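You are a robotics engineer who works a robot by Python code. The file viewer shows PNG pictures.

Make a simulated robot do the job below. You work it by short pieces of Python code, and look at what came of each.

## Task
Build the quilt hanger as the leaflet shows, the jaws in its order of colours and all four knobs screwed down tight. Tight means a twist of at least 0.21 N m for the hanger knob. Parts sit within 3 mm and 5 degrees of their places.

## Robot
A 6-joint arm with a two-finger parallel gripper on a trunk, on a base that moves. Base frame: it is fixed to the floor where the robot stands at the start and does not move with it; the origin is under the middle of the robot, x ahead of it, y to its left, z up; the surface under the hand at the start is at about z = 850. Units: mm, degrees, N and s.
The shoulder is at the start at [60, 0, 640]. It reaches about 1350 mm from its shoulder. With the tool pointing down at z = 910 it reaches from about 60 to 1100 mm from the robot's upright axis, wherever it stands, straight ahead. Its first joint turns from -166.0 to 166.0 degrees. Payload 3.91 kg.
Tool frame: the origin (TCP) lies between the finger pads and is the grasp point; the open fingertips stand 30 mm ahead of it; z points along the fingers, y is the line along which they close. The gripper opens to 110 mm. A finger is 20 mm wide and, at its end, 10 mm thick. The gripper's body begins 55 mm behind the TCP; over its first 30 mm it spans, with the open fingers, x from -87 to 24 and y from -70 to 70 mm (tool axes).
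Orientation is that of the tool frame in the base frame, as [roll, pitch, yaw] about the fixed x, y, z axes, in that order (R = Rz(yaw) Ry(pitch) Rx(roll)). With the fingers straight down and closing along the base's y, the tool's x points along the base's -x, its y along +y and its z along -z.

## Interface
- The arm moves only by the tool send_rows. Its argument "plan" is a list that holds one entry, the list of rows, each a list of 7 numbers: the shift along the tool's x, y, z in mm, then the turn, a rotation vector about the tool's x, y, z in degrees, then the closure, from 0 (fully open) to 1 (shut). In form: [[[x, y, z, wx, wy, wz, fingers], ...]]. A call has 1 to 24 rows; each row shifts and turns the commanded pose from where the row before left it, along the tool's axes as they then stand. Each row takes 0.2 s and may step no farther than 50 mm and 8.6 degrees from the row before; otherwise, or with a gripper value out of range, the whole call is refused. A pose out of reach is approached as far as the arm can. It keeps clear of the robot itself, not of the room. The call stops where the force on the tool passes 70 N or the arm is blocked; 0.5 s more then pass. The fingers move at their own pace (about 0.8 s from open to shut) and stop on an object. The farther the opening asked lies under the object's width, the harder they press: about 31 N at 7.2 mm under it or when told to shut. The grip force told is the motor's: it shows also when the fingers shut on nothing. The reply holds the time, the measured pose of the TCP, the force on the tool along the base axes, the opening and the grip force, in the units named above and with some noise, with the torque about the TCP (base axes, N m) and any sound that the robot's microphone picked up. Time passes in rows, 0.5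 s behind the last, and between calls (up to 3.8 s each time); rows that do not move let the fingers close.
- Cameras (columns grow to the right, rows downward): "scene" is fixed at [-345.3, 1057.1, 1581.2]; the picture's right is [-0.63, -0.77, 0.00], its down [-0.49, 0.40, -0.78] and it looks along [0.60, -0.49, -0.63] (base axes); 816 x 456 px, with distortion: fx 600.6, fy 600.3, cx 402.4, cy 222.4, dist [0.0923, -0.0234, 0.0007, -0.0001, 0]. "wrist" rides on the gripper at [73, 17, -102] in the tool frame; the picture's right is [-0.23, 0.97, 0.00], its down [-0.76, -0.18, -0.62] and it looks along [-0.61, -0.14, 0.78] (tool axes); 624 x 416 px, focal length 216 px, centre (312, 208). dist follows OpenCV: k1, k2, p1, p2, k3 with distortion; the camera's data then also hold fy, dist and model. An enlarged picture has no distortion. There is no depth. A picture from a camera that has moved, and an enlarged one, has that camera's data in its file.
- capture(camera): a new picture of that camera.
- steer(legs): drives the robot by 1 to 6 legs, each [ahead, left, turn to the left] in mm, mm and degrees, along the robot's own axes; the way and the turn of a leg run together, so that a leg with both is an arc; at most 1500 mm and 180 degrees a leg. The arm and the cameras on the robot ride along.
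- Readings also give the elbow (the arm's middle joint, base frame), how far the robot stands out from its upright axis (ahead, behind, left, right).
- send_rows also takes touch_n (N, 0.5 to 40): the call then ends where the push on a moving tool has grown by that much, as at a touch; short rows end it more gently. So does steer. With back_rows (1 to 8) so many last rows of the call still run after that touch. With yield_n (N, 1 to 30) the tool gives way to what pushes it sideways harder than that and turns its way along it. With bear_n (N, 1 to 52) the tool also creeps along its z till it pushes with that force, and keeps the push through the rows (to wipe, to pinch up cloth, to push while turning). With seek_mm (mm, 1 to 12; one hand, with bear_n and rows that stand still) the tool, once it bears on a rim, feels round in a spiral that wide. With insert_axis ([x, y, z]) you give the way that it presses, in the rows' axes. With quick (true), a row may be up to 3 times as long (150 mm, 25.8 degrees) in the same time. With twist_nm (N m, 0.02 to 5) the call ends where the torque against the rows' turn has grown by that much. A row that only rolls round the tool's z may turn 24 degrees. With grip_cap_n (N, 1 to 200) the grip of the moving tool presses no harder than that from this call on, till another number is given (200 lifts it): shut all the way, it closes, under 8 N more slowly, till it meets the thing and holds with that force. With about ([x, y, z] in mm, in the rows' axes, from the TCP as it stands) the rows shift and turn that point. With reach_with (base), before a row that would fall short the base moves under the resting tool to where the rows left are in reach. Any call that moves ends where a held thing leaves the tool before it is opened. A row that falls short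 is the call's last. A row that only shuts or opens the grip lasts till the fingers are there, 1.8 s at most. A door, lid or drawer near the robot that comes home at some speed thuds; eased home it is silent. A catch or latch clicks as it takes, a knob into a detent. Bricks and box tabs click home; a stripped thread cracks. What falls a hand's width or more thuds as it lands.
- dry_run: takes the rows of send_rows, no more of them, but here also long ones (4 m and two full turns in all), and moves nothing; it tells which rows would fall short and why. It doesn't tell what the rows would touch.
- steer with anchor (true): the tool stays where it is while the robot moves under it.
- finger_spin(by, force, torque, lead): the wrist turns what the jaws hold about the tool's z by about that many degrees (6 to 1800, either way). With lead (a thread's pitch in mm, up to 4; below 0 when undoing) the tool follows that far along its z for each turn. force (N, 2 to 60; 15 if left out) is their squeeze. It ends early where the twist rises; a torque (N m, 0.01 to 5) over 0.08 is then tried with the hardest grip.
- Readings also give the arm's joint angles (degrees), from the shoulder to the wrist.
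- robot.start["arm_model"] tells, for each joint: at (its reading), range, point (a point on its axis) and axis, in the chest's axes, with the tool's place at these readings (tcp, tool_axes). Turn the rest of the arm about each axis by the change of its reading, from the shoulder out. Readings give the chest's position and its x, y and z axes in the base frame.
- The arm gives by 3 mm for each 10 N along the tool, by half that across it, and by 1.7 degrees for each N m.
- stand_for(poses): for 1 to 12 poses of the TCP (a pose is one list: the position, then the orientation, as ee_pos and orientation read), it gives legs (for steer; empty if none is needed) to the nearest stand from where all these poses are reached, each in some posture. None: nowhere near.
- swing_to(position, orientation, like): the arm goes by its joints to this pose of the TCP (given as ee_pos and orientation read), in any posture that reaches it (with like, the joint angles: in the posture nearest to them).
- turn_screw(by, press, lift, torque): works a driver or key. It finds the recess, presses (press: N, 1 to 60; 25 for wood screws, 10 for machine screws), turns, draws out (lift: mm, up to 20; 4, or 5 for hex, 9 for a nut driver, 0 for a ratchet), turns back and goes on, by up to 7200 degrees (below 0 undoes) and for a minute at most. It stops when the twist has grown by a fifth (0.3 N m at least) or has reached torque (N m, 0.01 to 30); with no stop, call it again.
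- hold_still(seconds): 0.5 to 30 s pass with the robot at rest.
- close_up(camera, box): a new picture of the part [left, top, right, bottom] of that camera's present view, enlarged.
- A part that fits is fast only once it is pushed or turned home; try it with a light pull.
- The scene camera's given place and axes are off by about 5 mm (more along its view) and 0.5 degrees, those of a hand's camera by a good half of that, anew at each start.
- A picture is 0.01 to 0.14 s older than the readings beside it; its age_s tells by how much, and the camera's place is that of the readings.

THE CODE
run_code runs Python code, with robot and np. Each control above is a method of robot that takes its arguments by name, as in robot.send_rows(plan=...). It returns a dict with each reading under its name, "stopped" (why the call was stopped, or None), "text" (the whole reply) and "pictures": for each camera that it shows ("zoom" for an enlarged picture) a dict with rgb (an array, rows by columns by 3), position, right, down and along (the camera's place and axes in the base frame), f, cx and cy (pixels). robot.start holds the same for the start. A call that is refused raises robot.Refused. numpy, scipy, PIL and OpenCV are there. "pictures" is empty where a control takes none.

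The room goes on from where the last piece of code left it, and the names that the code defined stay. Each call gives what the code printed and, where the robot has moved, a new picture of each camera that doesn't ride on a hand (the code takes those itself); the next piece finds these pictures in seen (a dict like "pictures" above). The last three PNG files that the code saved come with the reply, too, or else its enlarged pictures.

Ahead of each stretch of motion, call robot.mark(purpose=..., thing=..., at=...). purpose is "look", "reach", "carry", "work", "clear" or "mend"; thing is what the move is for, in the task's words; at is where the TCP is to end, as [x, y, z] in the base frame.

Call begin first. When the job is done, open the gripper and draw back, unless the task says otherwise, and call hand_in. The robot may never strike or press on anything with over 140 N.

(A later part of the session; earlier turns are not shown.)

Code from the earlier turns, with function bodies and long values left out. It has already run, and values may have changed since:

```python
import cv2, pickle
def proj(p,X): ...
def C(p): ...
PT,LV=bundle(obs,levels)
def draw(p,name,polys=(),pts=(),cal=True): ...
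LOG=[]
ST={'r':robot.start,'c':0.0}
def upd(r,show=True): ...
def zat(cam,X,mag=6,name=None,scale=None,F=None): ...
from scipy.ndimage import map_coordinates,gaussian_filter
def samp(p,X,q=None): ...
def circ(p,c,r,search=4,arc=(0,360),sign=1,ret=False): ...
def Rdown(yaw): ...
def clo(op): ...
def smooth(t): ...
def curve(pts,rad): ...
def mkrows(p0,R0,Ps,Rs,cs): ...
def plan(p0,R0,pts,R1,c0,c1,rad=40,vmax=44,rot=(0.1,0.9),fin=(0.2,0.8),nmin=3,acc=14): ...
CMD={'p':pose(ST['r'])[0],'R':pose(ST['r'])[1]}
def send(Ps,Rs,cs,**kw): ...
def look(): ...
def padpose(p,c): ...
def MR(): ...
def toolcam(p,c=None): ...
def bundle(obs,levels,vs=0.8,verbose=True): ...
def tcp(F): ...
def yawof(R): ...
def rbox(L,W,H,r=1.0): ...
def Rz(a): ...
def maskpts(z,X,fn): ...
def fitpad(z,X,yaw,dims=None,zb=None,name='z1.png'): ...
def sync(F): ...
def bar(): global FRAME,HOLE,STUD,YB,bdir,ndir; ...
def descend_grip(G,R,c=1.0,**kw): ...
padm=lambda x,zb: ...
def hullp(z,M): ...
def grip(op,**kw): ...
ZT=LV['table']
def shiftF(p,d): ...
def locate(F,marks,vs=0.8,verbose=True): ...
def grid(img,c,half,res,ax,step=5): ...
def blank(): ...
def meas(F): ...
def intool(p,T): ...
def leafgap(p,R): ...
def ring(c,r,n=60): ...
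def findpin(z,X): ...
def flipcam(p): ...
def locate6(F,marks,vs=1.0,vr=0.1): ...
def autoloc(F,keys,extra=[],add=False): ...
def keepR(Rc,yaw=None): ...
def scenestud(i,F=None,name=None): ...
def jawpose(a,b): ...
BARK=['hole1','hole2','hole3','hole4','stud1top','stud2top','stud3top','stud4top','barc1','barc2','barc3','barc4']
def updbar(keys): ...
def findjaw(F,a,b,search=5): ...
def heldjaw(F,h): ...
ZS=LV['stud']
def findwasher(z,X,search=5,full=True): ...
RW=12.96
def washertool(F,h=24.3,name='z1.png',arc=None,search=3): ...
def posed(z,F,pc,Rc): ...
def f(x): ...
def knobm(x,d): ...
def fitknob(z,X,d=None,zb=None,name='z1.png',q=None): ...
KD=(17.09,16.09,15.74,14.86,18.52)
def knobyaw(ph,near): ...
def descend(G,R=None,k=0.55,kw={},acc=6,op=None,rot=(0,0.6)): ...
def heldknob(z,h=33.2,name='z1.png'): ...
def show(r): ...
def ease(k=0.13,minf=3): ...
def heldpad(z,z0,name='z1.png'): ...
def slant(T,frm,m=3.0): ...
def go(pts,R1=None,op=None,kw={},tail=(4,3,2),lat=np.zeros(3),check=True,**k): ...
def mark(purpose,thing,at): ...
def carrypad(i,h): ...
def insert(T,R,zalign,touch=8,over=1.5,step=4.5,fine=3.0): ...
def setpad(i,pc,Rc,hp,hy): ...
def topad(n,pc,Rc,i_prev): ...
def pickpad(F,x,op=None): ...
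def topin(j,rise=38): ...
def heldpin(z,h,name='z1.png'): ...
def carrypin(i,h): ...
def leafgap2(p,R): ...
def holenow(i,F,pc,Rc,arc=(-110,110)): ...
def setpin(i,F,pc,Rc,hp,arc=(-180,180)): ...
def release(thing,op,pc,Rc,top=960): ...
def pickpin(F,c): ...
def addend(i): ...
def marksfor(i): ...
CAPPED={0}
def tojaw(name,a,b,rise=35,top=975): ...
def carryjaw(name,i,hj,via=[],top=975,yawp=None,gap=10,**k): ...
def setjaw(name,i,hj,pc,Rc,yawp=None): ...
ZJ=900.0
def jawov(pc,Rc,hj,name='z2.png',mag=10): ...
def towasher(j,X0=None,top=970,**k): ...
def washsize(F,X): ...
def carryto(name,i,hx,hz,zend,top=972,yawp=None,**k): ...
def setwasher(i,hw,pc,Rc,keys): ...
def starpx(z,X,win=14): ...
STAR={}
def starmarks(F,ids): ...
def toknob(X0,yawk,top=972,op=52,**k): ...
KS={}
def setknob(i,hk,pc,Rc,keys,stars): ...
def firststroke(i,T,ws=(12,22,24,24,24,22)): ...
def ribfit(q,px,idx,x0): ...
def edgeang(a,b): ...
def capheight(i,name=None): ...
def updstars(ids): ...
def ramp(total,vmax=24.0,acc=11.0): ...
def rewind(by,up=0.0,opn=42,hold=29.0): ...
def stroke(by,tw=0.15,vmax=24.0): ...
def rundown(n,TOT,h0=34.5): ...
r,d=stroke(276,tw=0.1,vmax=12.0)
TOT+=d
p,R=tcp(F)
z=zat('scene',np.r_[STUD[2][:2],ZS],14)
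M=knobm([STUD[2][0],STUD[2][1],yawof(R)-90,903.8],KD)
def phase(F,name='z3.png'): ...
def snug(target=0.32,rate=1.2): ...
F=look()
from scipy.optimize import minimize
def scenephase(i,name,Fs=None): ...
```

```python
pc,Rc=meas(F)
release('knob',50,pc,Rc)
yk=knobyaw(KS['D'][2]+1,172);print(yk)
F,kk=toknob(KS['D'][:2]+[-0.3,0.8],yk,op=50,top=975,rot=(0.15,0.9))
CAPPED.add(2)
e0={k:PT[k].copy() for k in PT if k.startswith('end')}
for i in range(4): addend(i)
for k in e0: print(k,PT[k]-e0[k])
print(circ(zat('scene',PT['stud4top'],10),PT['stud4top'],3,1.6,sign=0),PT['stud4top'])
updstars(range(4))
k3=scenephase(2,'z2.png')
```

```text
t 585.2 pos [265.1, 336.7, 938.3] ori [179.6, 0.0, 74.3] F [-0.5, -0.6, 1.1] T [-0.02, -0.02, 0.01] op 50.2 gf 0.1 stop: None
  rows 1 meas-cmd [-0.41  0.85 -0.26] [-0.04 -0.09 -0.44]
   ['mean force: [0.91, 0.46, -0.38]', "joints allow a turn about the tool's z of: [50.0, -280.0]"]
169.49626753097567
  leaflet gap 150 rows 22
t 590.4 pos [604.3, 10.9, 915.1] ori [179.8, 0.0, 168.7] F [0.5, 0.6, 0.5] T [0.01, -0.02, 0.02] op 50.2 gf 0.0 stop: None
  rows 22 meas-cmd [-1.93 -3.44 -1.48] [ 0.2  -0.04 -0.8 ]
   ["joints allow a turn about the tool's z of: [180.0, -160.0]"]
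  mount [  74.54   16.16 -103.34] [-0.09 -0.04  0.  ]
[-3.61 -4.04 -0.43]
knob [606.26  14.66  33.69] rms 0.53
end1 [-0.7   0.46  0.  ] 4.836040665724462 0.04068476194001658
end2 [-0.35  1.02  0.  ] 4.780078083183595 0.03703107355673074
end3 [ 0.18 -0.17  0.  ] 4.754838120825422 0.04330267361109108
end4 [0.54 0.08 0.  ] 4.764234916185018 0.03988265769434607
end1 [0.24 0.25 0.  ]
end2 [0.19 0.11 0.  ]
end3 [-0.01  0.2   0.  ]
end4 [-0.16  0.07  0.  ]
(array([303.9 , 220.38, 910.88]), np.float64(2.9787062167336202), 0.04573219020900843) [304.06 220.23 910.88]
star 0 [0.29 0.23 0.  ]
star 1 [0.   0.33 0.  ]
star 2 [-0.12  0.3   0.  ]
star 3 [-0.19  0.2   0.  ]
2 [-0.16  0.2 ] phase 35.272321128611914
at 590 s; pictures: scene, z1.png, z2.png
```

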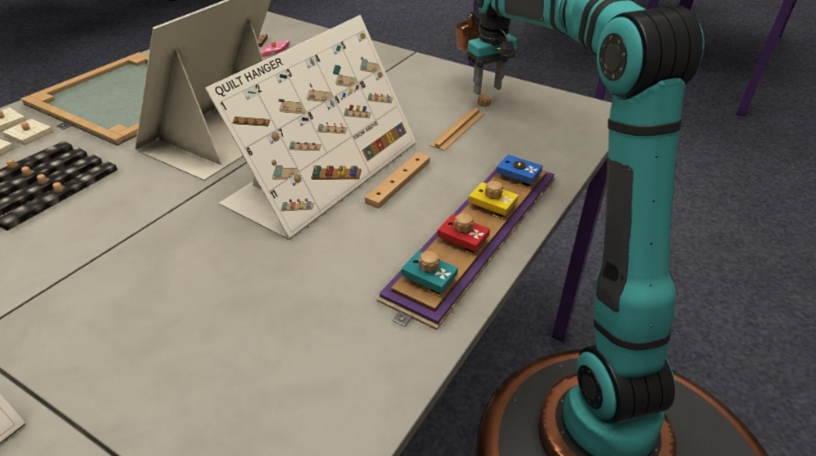

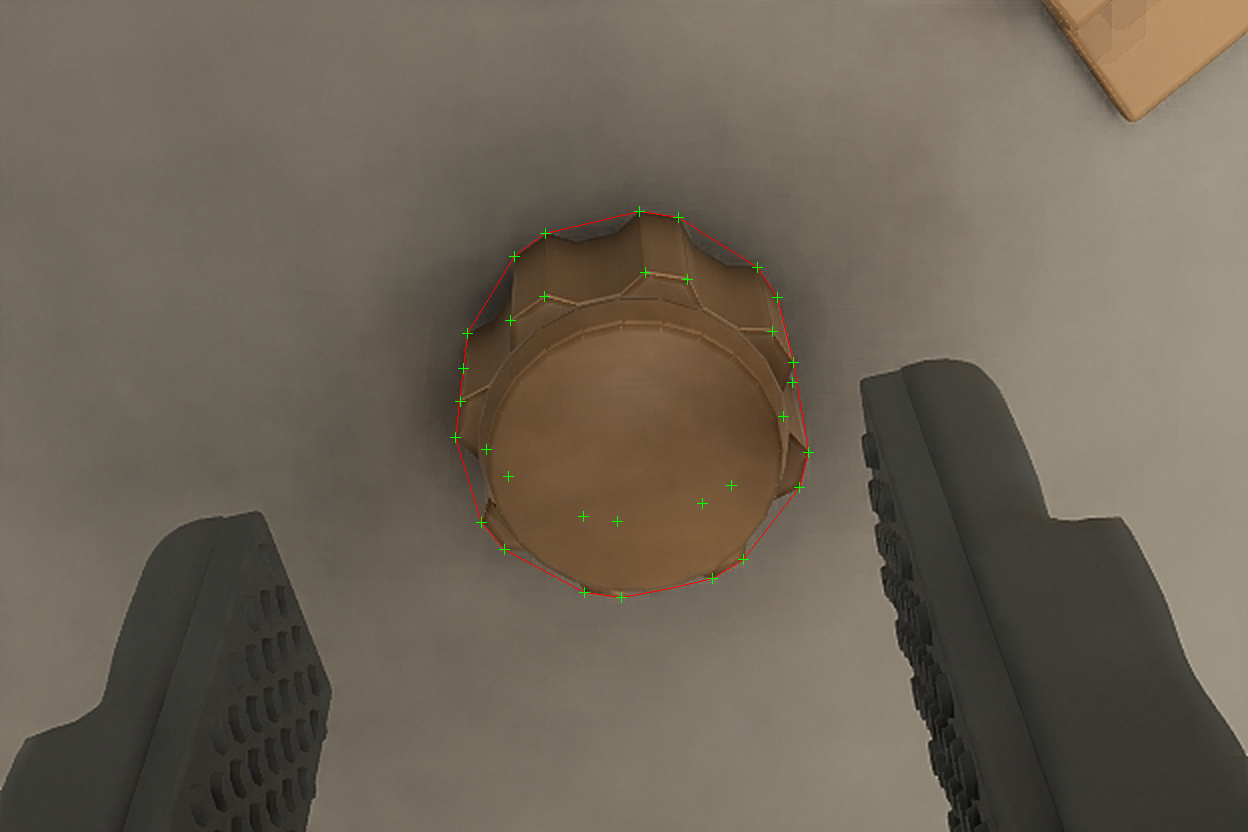

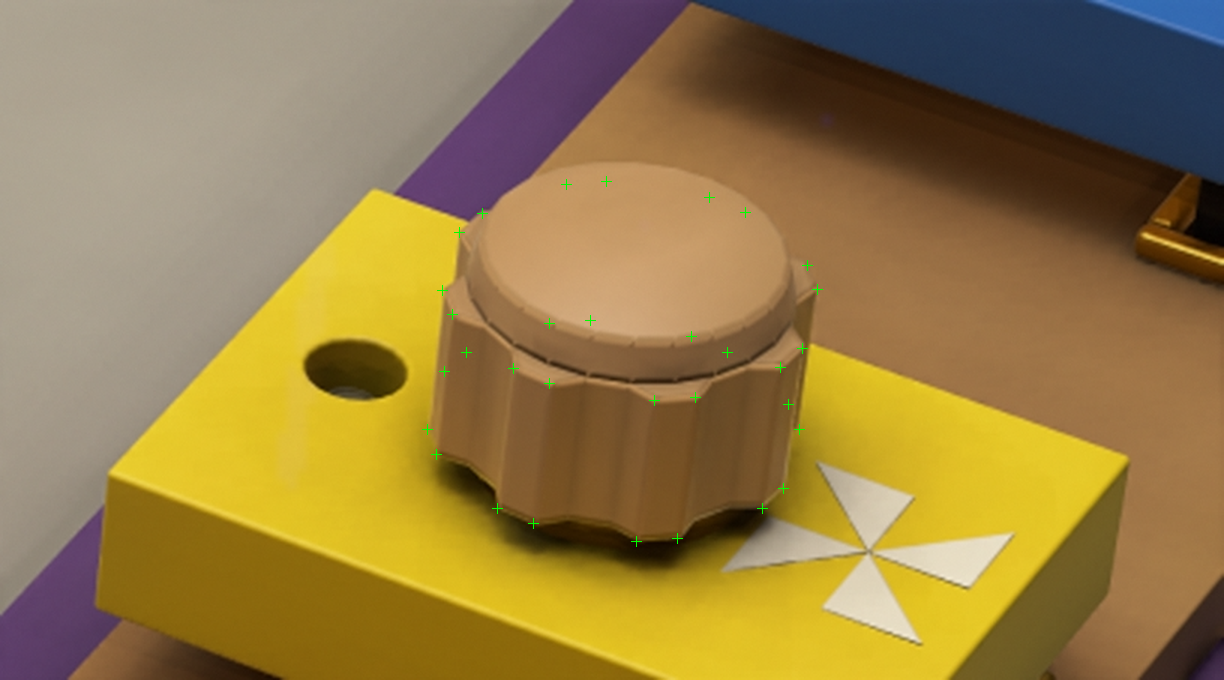

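```python
for k in BARK: PT[k]=PT[k]+[-0.16+0.4*(PT[k][1]-220)/343,0.16,0]
bar()
sync(F);G=np.r_[kk[:2],ZT+34.8]
mark('reach','knob',G)
r=descend(G,Rdown(knobyaw(kk[2],yk)),kw=dict(touch_n=3),k=0.62)
F=look();print(meas(F)[0]-G)
z=zat('wrist',np.r_[kk[:2],ZT+10],4,F=F);k2=fitknob(z,np.r_[kk[:2],ZT+19],KD,name='z1.png');p,R=tcp(F);print(R.T@(np.r_[k2[:2],ZT]-p))
```

```text
t 592.4 pos [606.5, 15.9, 884.7] ori [179.8, 0.0, 168.7] F [-0.2, -0.2, 0.4] T [0.04, 0.0, 0.0] op 50.2 gf 0.1 stop: None
  rows 5 meas-cmd [0.24 1.24 1.32] [ 0.2  -0.04  0.01]
   ["joints allow a turn about the tool's z of: [180.0, -160.0]"]
  mount [  73.4    18.12 -101.44] [-0.12 -0.12  0.01]
[0.21 1.97 0.83]
knob [605.94  16.09  33.96] rms 3.43
[ 0.37 -1.11 35.36]
at 592 s; pictures: scene, z1.png
```

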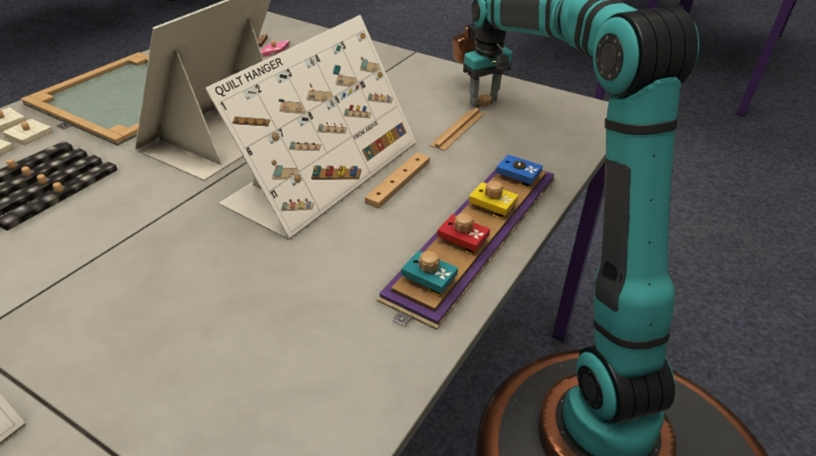

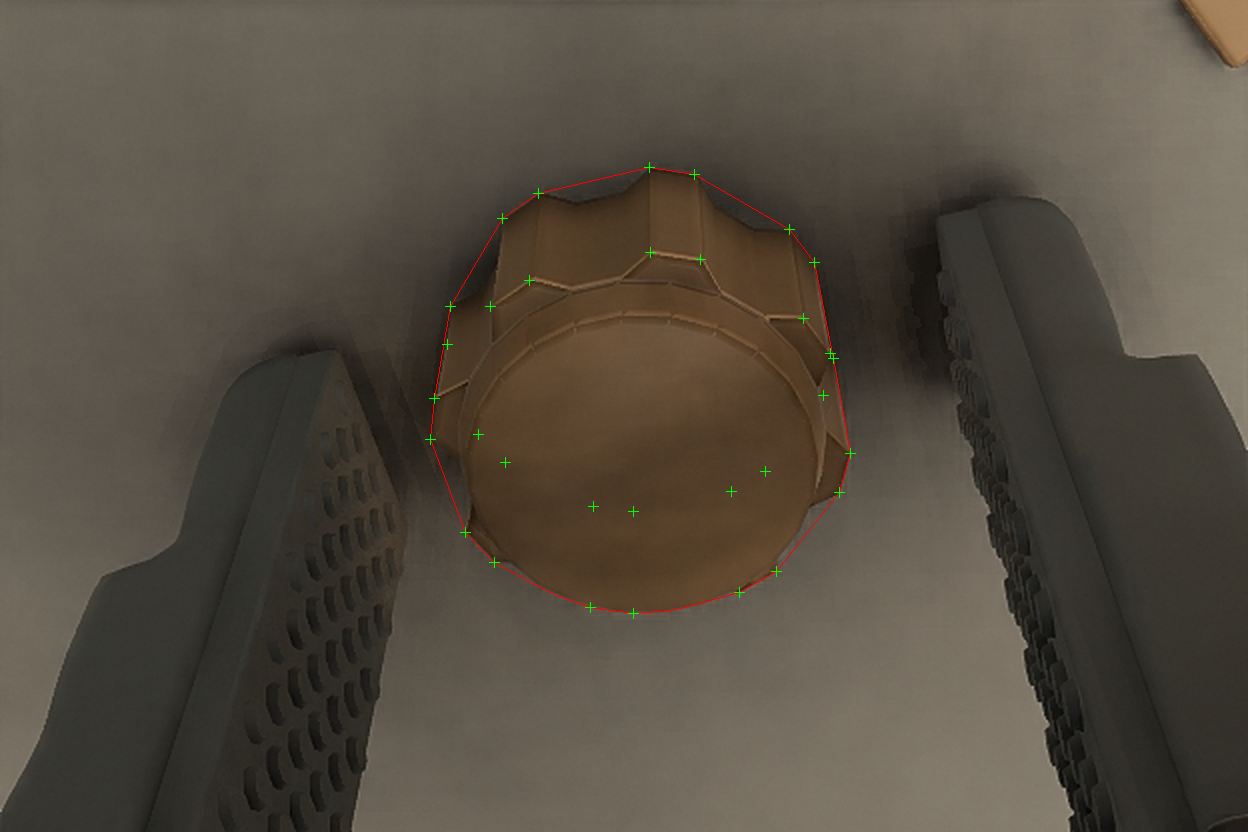

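```python
r=grip(22)
F=look();hh=0.5*(meas(F)[0][2]-ZT+35.5);p,R=tcp(F)
z=zat('wrist',p+R@[0,0,25],4,F=F);hk=heldknob(z,hh);print(hk)
assert 30<r['opening']<33
F,T=carryto('knob',3,hk,ZS+hh+11,ZS+hh-2.6,top=978,rot=(0.15,0.8))
pc,Rc=autoloc(F,['end3'],extra=starmarks(F,[2,3]))
print(pc,pc-CMD['p'],T,yawof(Rc))
z2=zat('wrist',PT['barc4'],6,F=F);draw(posed(z2,F,pc,Rc),'z2.png',pts=[(PT['barc4'],'red')],cal=False)
p,R=tcp(F);z=zat('wrist',p+R@[0,0,25],4,F=F);hk2=heldknob(z,hh);print(hk2)
print(min(leafgap2(T,Rdown(y)) for y in range(0,360,10)))
```

```text
t 593.1 pos [606.1, 16.0, 884.5] ori [179.8, 0.0, 168.7] F [-0.2, 0.0, 0.4] T [0.0, -0.01, 0.0] op 31.7 gf 29.3 stop: None
  rows 1 meas-cmd [-0.16  1.34  1.12] [ 0.2  -0.04  0.01]
   ['mean force: [-0.16, 0.08, -0.2]', "joints allow a turn about the tool's z of: [180.0, -160.0]"]
  mount [  73.19   18.06 -101.64] [-0.17 -0.06  0.01]
held knob (np.float64(68.1506502956048), np.float64(-0.5500000000000069), np.float64(0.4000000000000001))
[-0.55 -0.25 35.5 ]
  leaflet gap 143 rows 17
t 597.4 pos [306.4, 218.2, 958.9] ori [179.8, -0.3, -161.9] F [0.2, 0.6, 0.0] T [0.02, 0.0, 0.0] op 31.7 gf 28.8 stop: None
  rows 17 meas-cmd [1.1  0.64 1.67] [ 0.1   0.35 -0.05]
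   ["joints allow a turn about the tool's z of: [200.0, -140.0]"]
  mount [  74.99   17.85 -102.65] [-0.2  -0.09  0.11]
    star 2 [-6.93  2.18]
    star 3 [34.58 -9.02]
    end3 [-0.48  2.48] 4.79 0.084 True
  locate [ 0.21 -2.18  1.87 -0.14  0.05  0.09] res [ 27.8  -0.4  -0.2   2.8 -18.6  -0.8]
[304.43 216.1  961.1 ] [-0.86 -1.47  3.88] [303.3  220.48 943.63] 198.11646683113526
held knob (np.float64(56.695148643100595), np.float64(-0.5500000000000069), np.float64(0.4000000000000001))
[-0.55 -0.25 35.5 ]
187.27876443191516
at 597 s; pictures: scene, z2.png, z1.png
```

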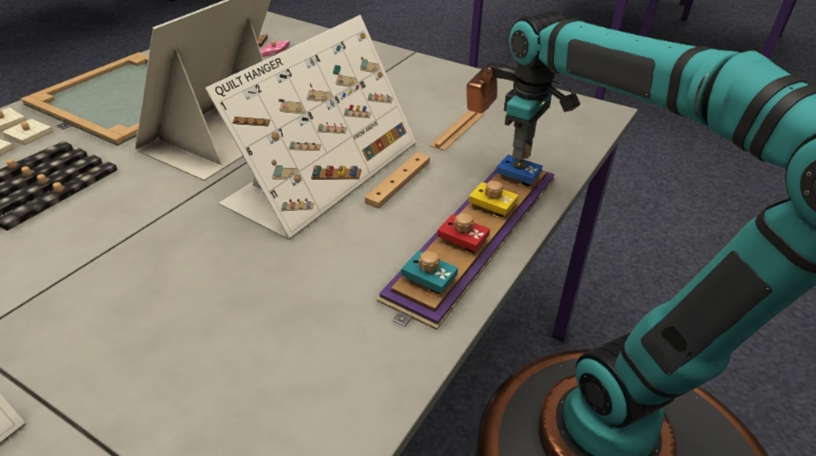

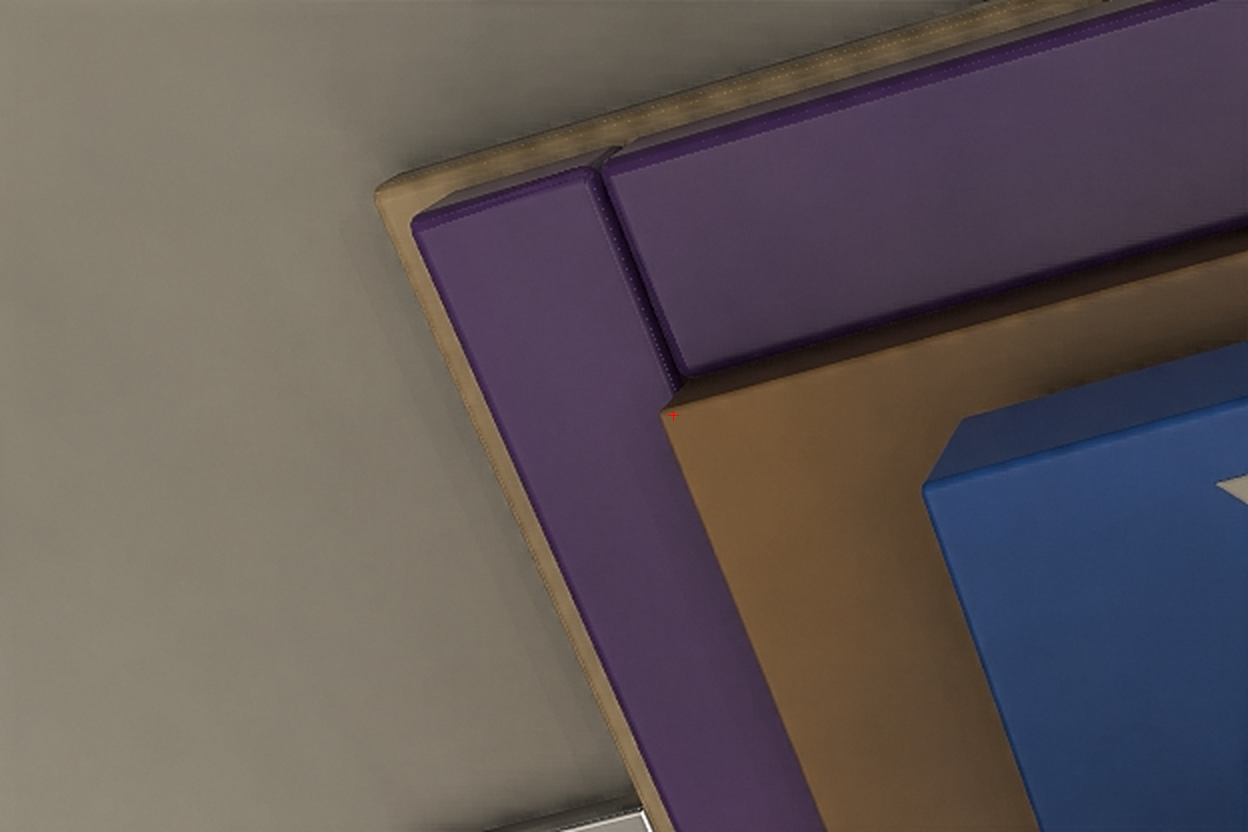

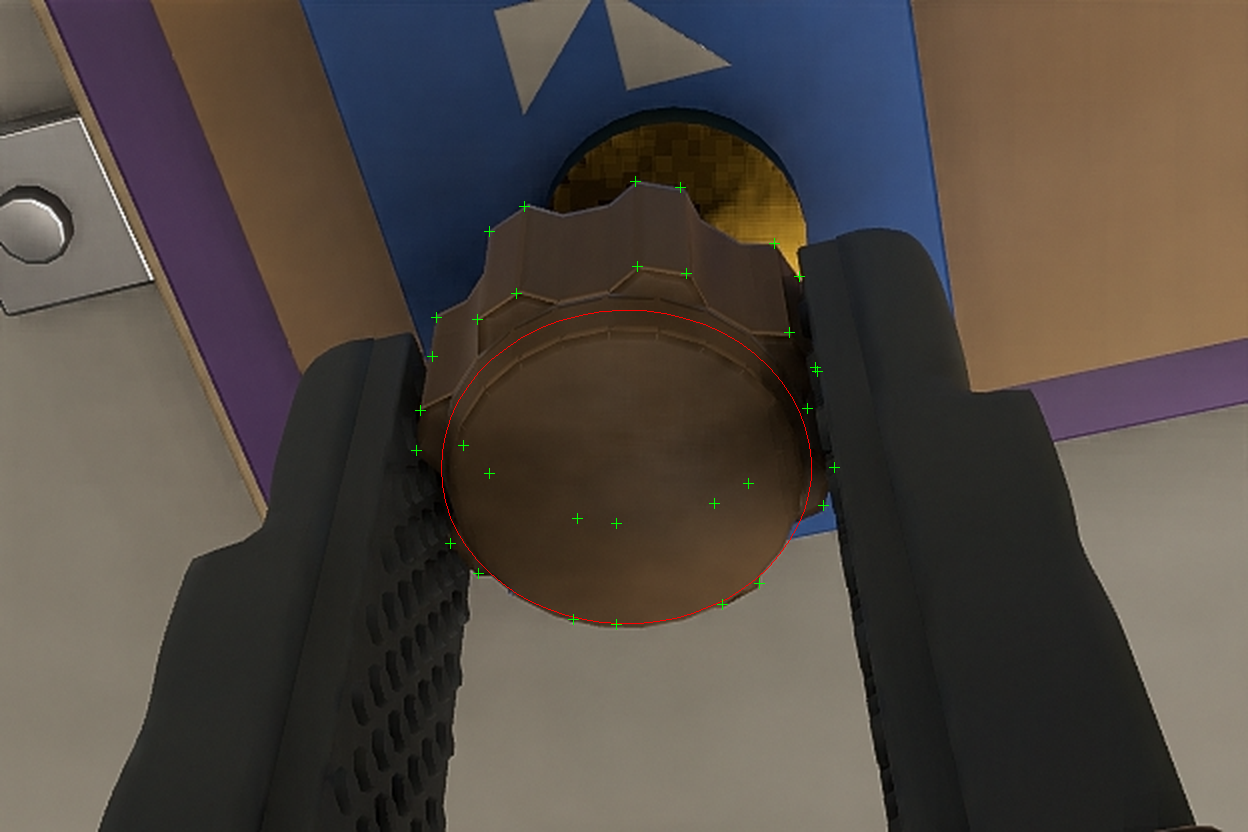

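```python
ex=[(z2,PT['barc4'],np.array([661.,412.]))]
pc,Rc=autoloc(F,['end3'],extra=ex+starmarks(F,[3]));print(pc)
def starpx2(z,uv0,win=14):
    s_=z['scale'];g=cv2.resize(z['rgb'],None,fx=s_,fy=s_,interpolation=cv2.INTER_CUBIC).astype(np.float32).min(-1)
    uv=np.array(uv0,np.float32).reshape(1,1,2)
    for w in(2*win,win): uv=cv2.cornerSubPix(g,uv,(w,w),(-1,-1),(cv2.TERM_CRITERIA_EPS+cv2.TERM_CRITERIA_MAX_ITER,50,0.01))
    return uv.reshape(2).astype(float)
def starmarks2(F,ids,pc,Rc):
    out=[]
    for i in ids:
        z=zat('wrist',STAR[i],5,F=F);u0=proj(posed(z,F,pc,Rc),STAR[i]);uv=starpx2(z,u0);print('    star',i,uv-u0);out.append((z,STAR[i],uv))
    return out
pc,Rc=autoloc(F,['end3'],extra=ex+starmarks2(F,[2,3],pc,Rc));print(pc,pc-CMD['p'])
z=zat('wrist',np.r_[STUD[3][:2],904],5,F=F);draw(posed(z,F,pc,Rc),'z1.png',[(ring(np.r_[STUD[3][:2],903.8],RW),'red')],[(STAR[3],'red')],cal=False)
z=zat('scene',np.r_[STUD[3][:2],ZS+10],12);K=pc+Rc@hk2
draw(z,'z2.png',[(ring(PT['stud4top'],3),'red')],[(m,'lime') for m in knobm([K[0],K[1],yawof(Rc)-90,K[2]],KD)[:32]])
```

```text
star 3 [34.62 -9.05]
    end3 [-0.48  2.49] 4.8 0.082 True
  locate [ 0.78 -2.41 -0.2  -0.   -0.    0.09] res [ 0.8 -0.4 -1.7  1.4  0.2 -0.5]
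[305.09 216.1  959.12]
    star 2 [ 5.62 -5.53]
    star 3 [ 1.73 -1.36]
    end3 [-0.48  2.49] 4.8 0.078 True
  locate [ 0.86 -2.37 -0.45 -0.01 -0.02  0.04] res [ 0.2 -0.7 -1.1  2.2 -1.3  0.8  5.  -2.2]
[305.2  216.06 958.88] [-0.09 -1.5   1.65]
at 597 s; pictures: z1.png, z2.png
```

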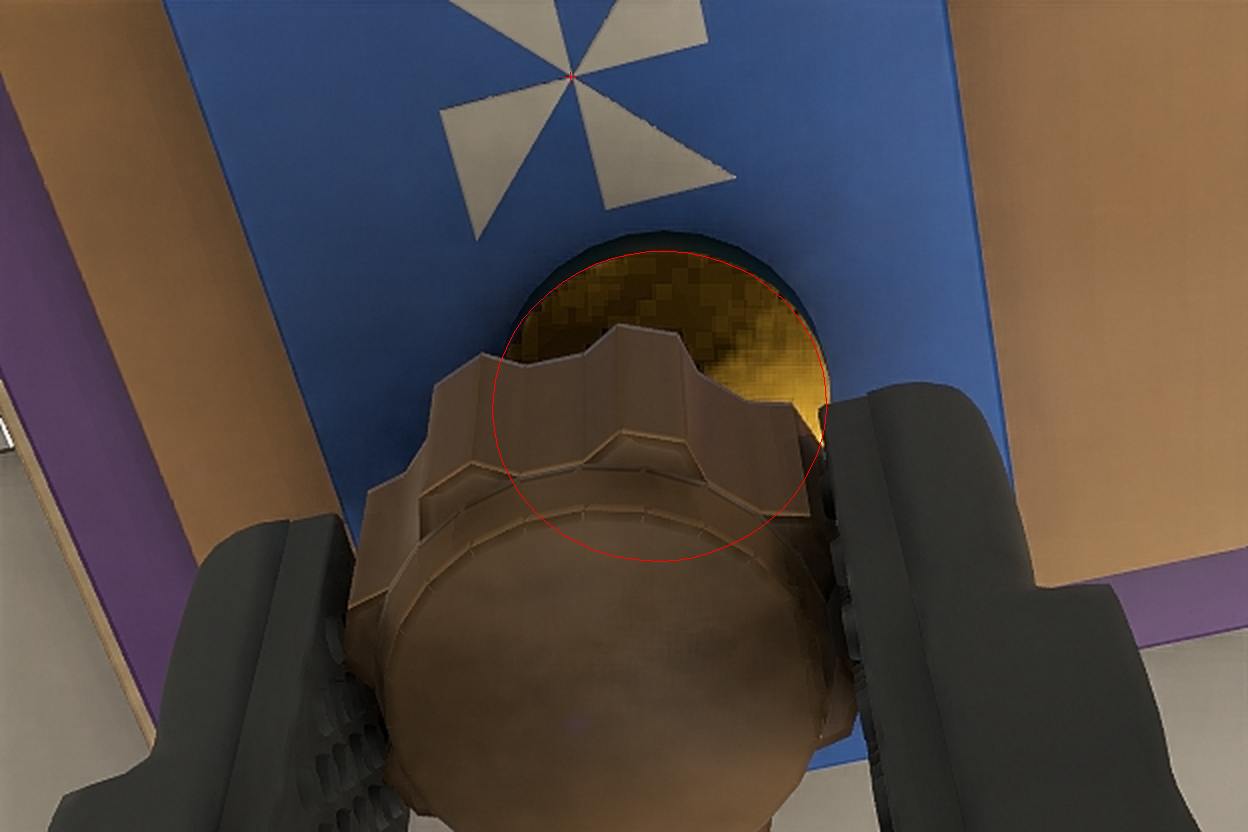

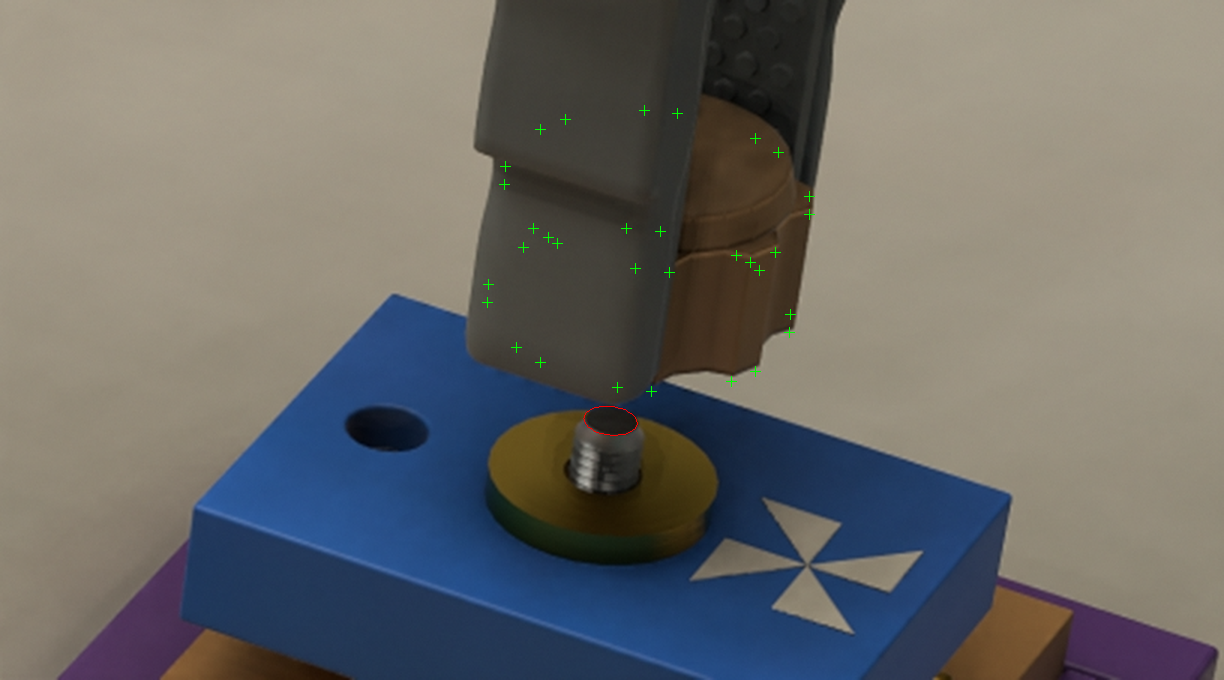

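```python
F,pc,Rc,T=setknob(3,np.array([-0.35,-0.3,35.0]),pc,Rc,['end3'],[2,3])
```

```text
t 599.8 pos [304.9, 222.9, 942.9] ori [-179.9, 0.1, -162.0] F [3.0, 0.4, -0.7] T [0.06, -0.02, 0.01] op 31.6 gf 29.3 stop: stopped in row 9: the force on the tool changed by as much as was asked; the commanded pose now lies on the row's line, as far along as the tool got
  rows 9 meas-cmd [1.42 2.31 2.77] [-0.06 -0.13 -0.06]
   ["joints allow a turn about the tool's z of: [200.0, -140.0]", "stopped in row 9: the force on the tool changed by as much as was asked; the commanded pose now lies on the row's line, as far along as the tool got"]
[303.48 220.59 943.13]
  mount [  73.79   16.81 -103.56] [-0.19 -0.03 -0.14]
    star 2 [37.59  9.45]
    star 3 [33.78 12.34]
    end3 [0.89 2.37] 4.65 0.185 False
  locate [-0.42 -2.18 -0.37 -0.01  0.02 -0.1 ] res [ 0.1  0.4 -0.2 -0.5]
[303.71 220.43 943.74] [ 0.23 -0.17  0.61] stopped in row 9: the force on the tool changed by as much as was asked; the commanded pose now lies on the row's line, as far along as the tool got knob bottom [ 0.28 -0.19 -1.99]
held knob (np.float64(65.88729879305306), np.float64(-0.3000000000000078), np.float64(0.2))
at 600 s; pictures: scene, z1.png, z2.png
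```

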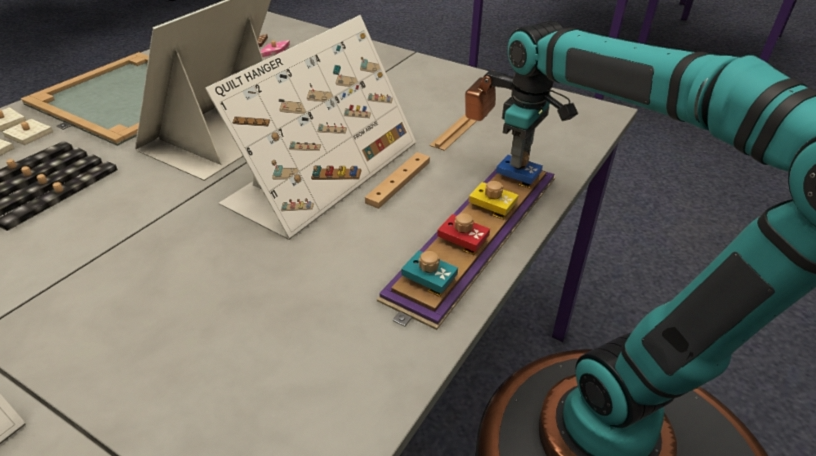

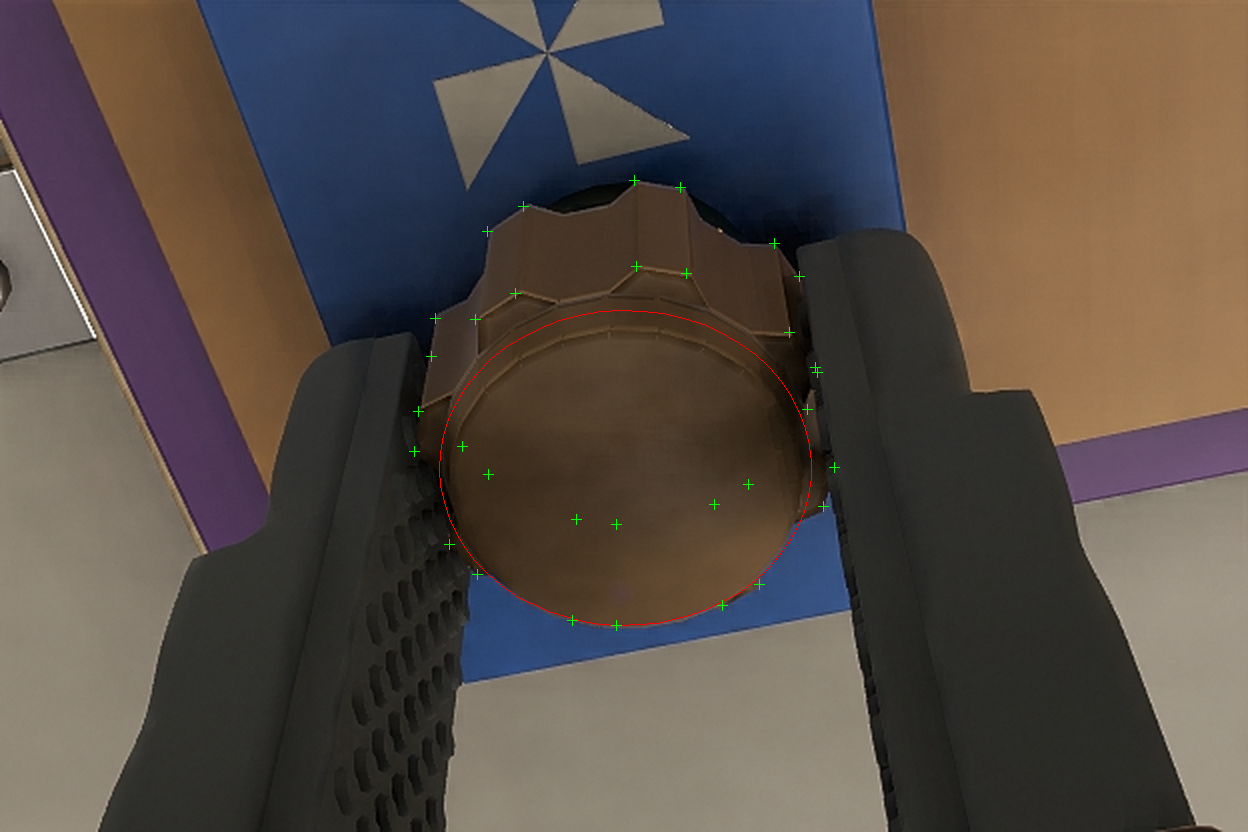

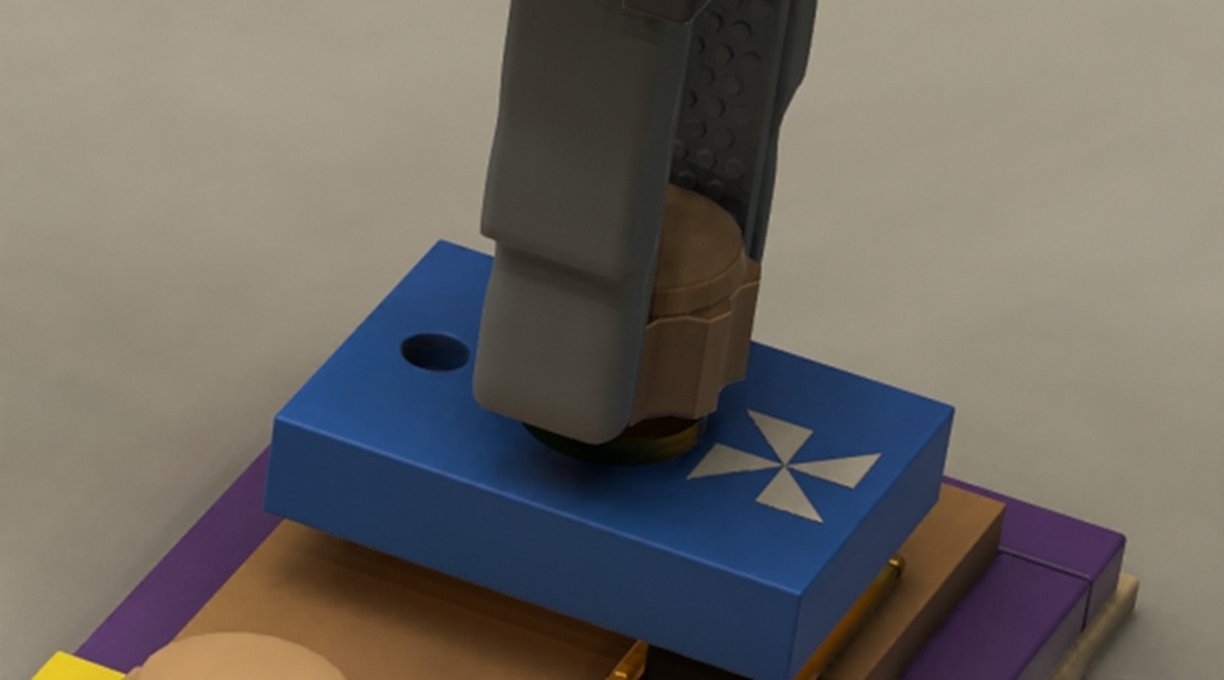

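```python
print(ST['r']['joint angles'])
r=firststroke(3,T,ws=tuple(ramp(180)));TOT=180
F=look();p,R=tcp(F);z=zat('wrist',p+R@[0,0,25],4,F=F);heldknob(z,35.0)
z=zat('scene',np.r_[STUD[3][:2],ZS],14)
M=knobm([STUD[3][0],STUD[3][1],yawof(R)-90,908.2],KD)
draw(z,'z2.png',[(ring(np.r_[STUD[3][:2],904],RW),'blue')],[(m,'lime') for m in M[:32]])
```

```text
[10.2, -21.7, 0.0, 122.7, 0.0, 78.9, -28.4]
t 602.9 pos [302.5, 221.6, 943.1] ori [179.9, 0.1, 18.5] F [-3.6, 1.7, 2.5] T [0.02, 0.05, 0.01] op 31.6 gf 29.2 stop: None
   ['joint angles: [10.3, -21.7, 0.0, 122.8, -0.1, 79.0, 151.2]', "joints allow a turn about the tool's z of: [20.0, -320.0]"]
  mount [  73.42   17.53 -102.4 ] [-0.17 -0.07  0.06]
held knob (np.float64(110.83826365154486), np.float64(-0.3000000000000078), np.float64(0.2))
at 603 s; pictures: scene, z1.png, z2.png
```

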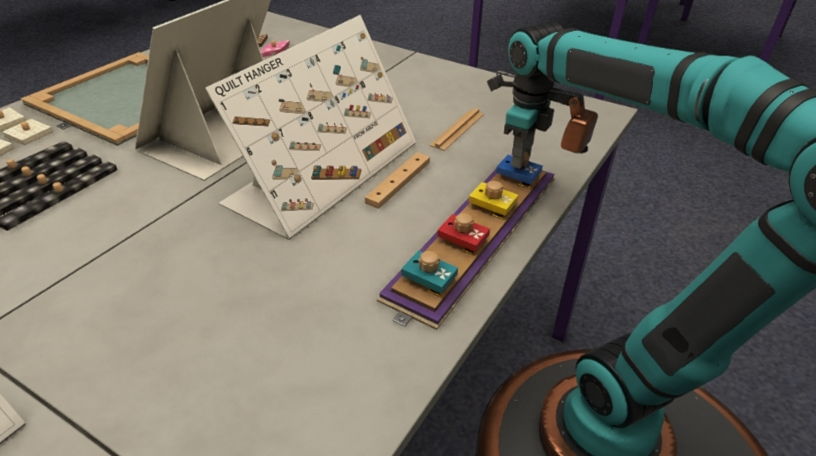

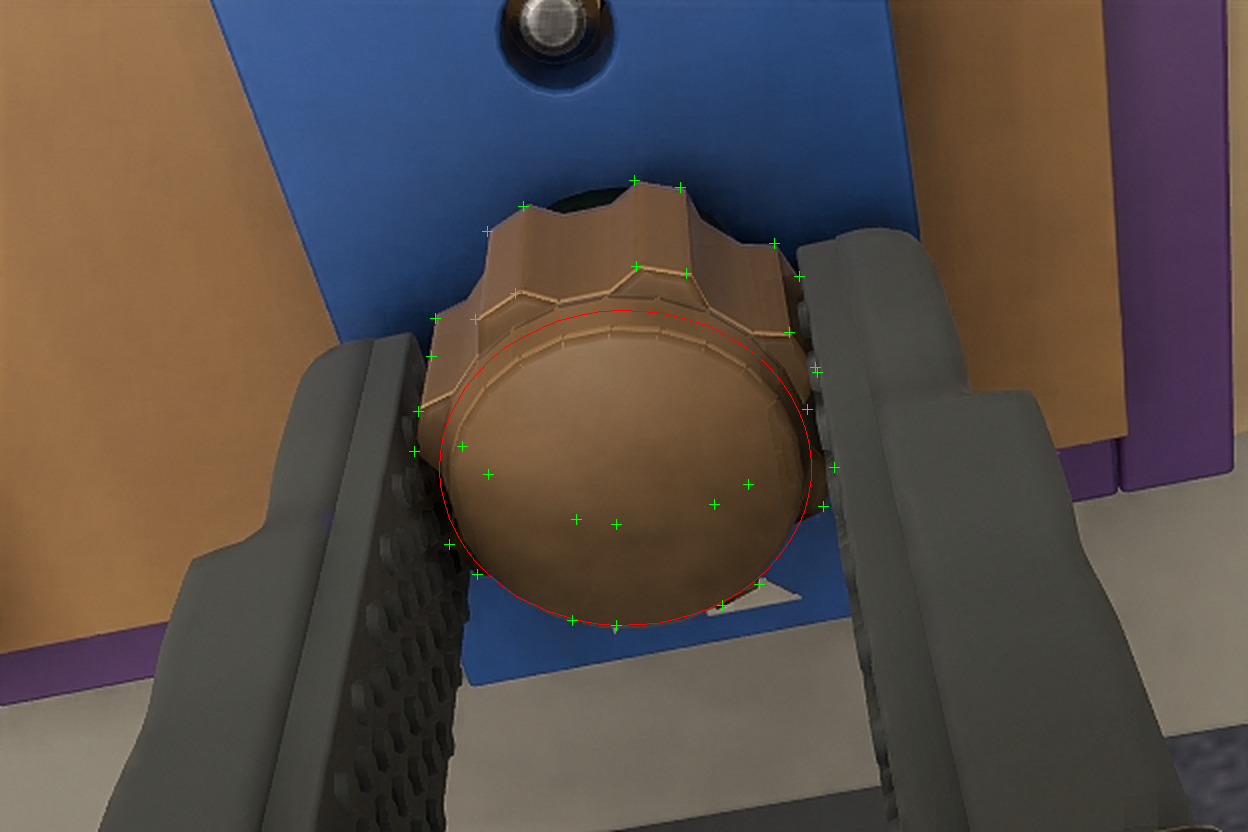

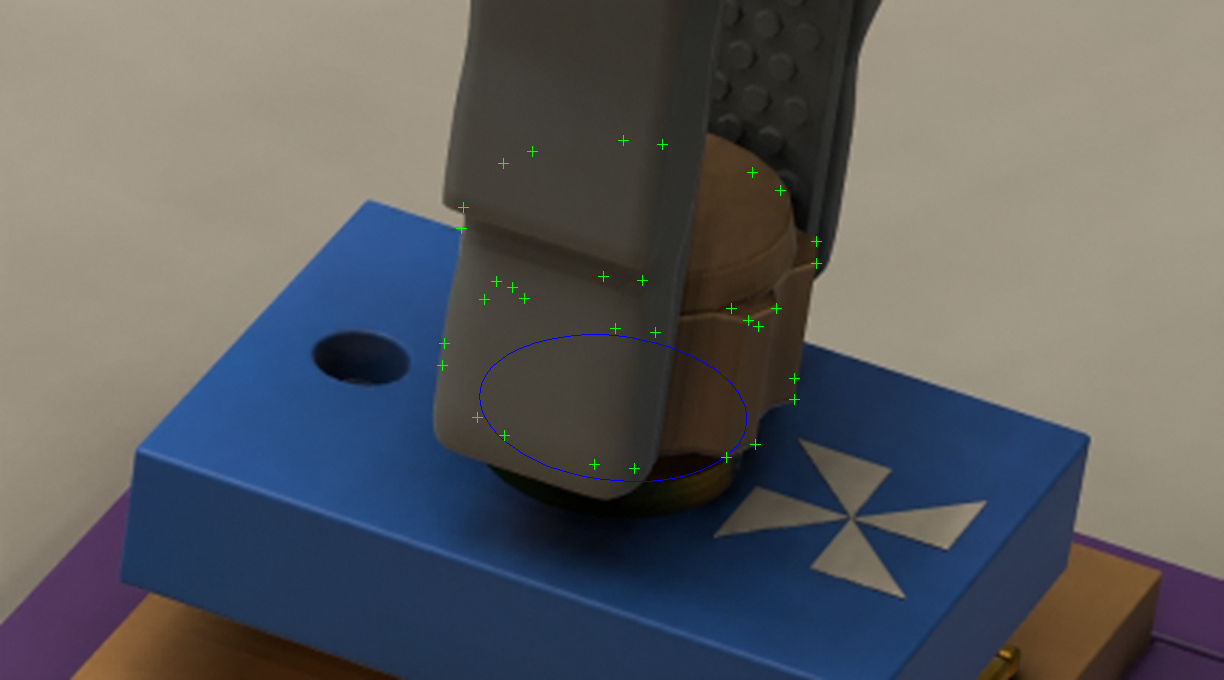

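```python
mark('work','knob',np.r_[STUD[3][:2],ZJ+4+34.7])
TOT=rundown(4,TOT);print(TOT)
F=look();ph=phase(F,'z1.png');p,R=tcp(F)
z=zat('scene',np.r_[STUD[3][:2],ZS],14)
M=knobm([STUD[3][0],STUD[3][1],yawof(R)+ph[2]-90,908.3-(TOT-160)*1.25/360],KD)
draw(z,'z2.png',pts=[(m,'lime') for m in M[:32]])
```

```text
t 607.1 pos [302.6, 223.0, 942.4] ori [-180.0, -0.3, -71.8] F [0.3, -1.2, -0.2] T [-0.01, -0.04, -0.03] op 31.9 gf 15.2 stop: None
t 611.2 pos [303.1, 222.4, 941.1] ori [179.8, 0.0, 18.0] F [-0.6, -2.8, 1.1] T [0.02, 0.03, 0.04] op 31.8 gf 15.4 stop: None
   turned 270.2 []
t 615.4 pos [304.1, 222.1, 942.0] ori [-179.7, -0.1, -71.7] F [1.5, -0.9, -0.4] T [-0.01, -0.04, -0.01] op 31.9 gf 9.9 stop: None
t 619.4 pos [303.6, 221.7, 941.1] ori [179.7, 0.1, 18.3] F [-0.4, -2.3, 3.1] T [-0.04, 0.0, 0.02] op 31.9 gf 14.6 stop: None
   turned 270.3 []
t 623.9 pos [303.8, 221.8, 941.4] ori [-179.9, -0.2, -71.6] F [-2.8, 0.7, 0.9] T [-0.05, 0.1, 0.01] op 31.5 gf 14.4 stop: None
t 628.1 pos [303.6, 223.4, 938.0] ori [180.0, 0.1, 18.1] F [-3.9, -1.1, 2.9] T [0.03, 0.06, 0.02] op 31.5 gf 14.8 stop: None
   turned 270.3 []
t 632.0 pos [304.7, 221.4, 940.5] ori [-179.9, -0.2, -71.4] F [-2.9, -0.8, 0.1] T [0.02, 0.01, 0.02] op 31.5 gf 11.9 stop: None
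t 636.1 pos [304.0, 222.6, 939.7] ori [179.8, 0.1, 18.4] F [-3.6, -0.4, 2.3] T [-0.03, 0.11, 0.05] op 31.4 gf 11.9 stop: None
   turned 270.1 []
1260.9
  mount [  74.02   17.13 -102.07] [ 0.08 -0.15  0.03]
   phase [ -1.12   0.15  -4.34 -35.18] yaw 18.398950704301264 abs 14.058934277056586
at 636 s; pictures: scene, z1.png, z2.png
```

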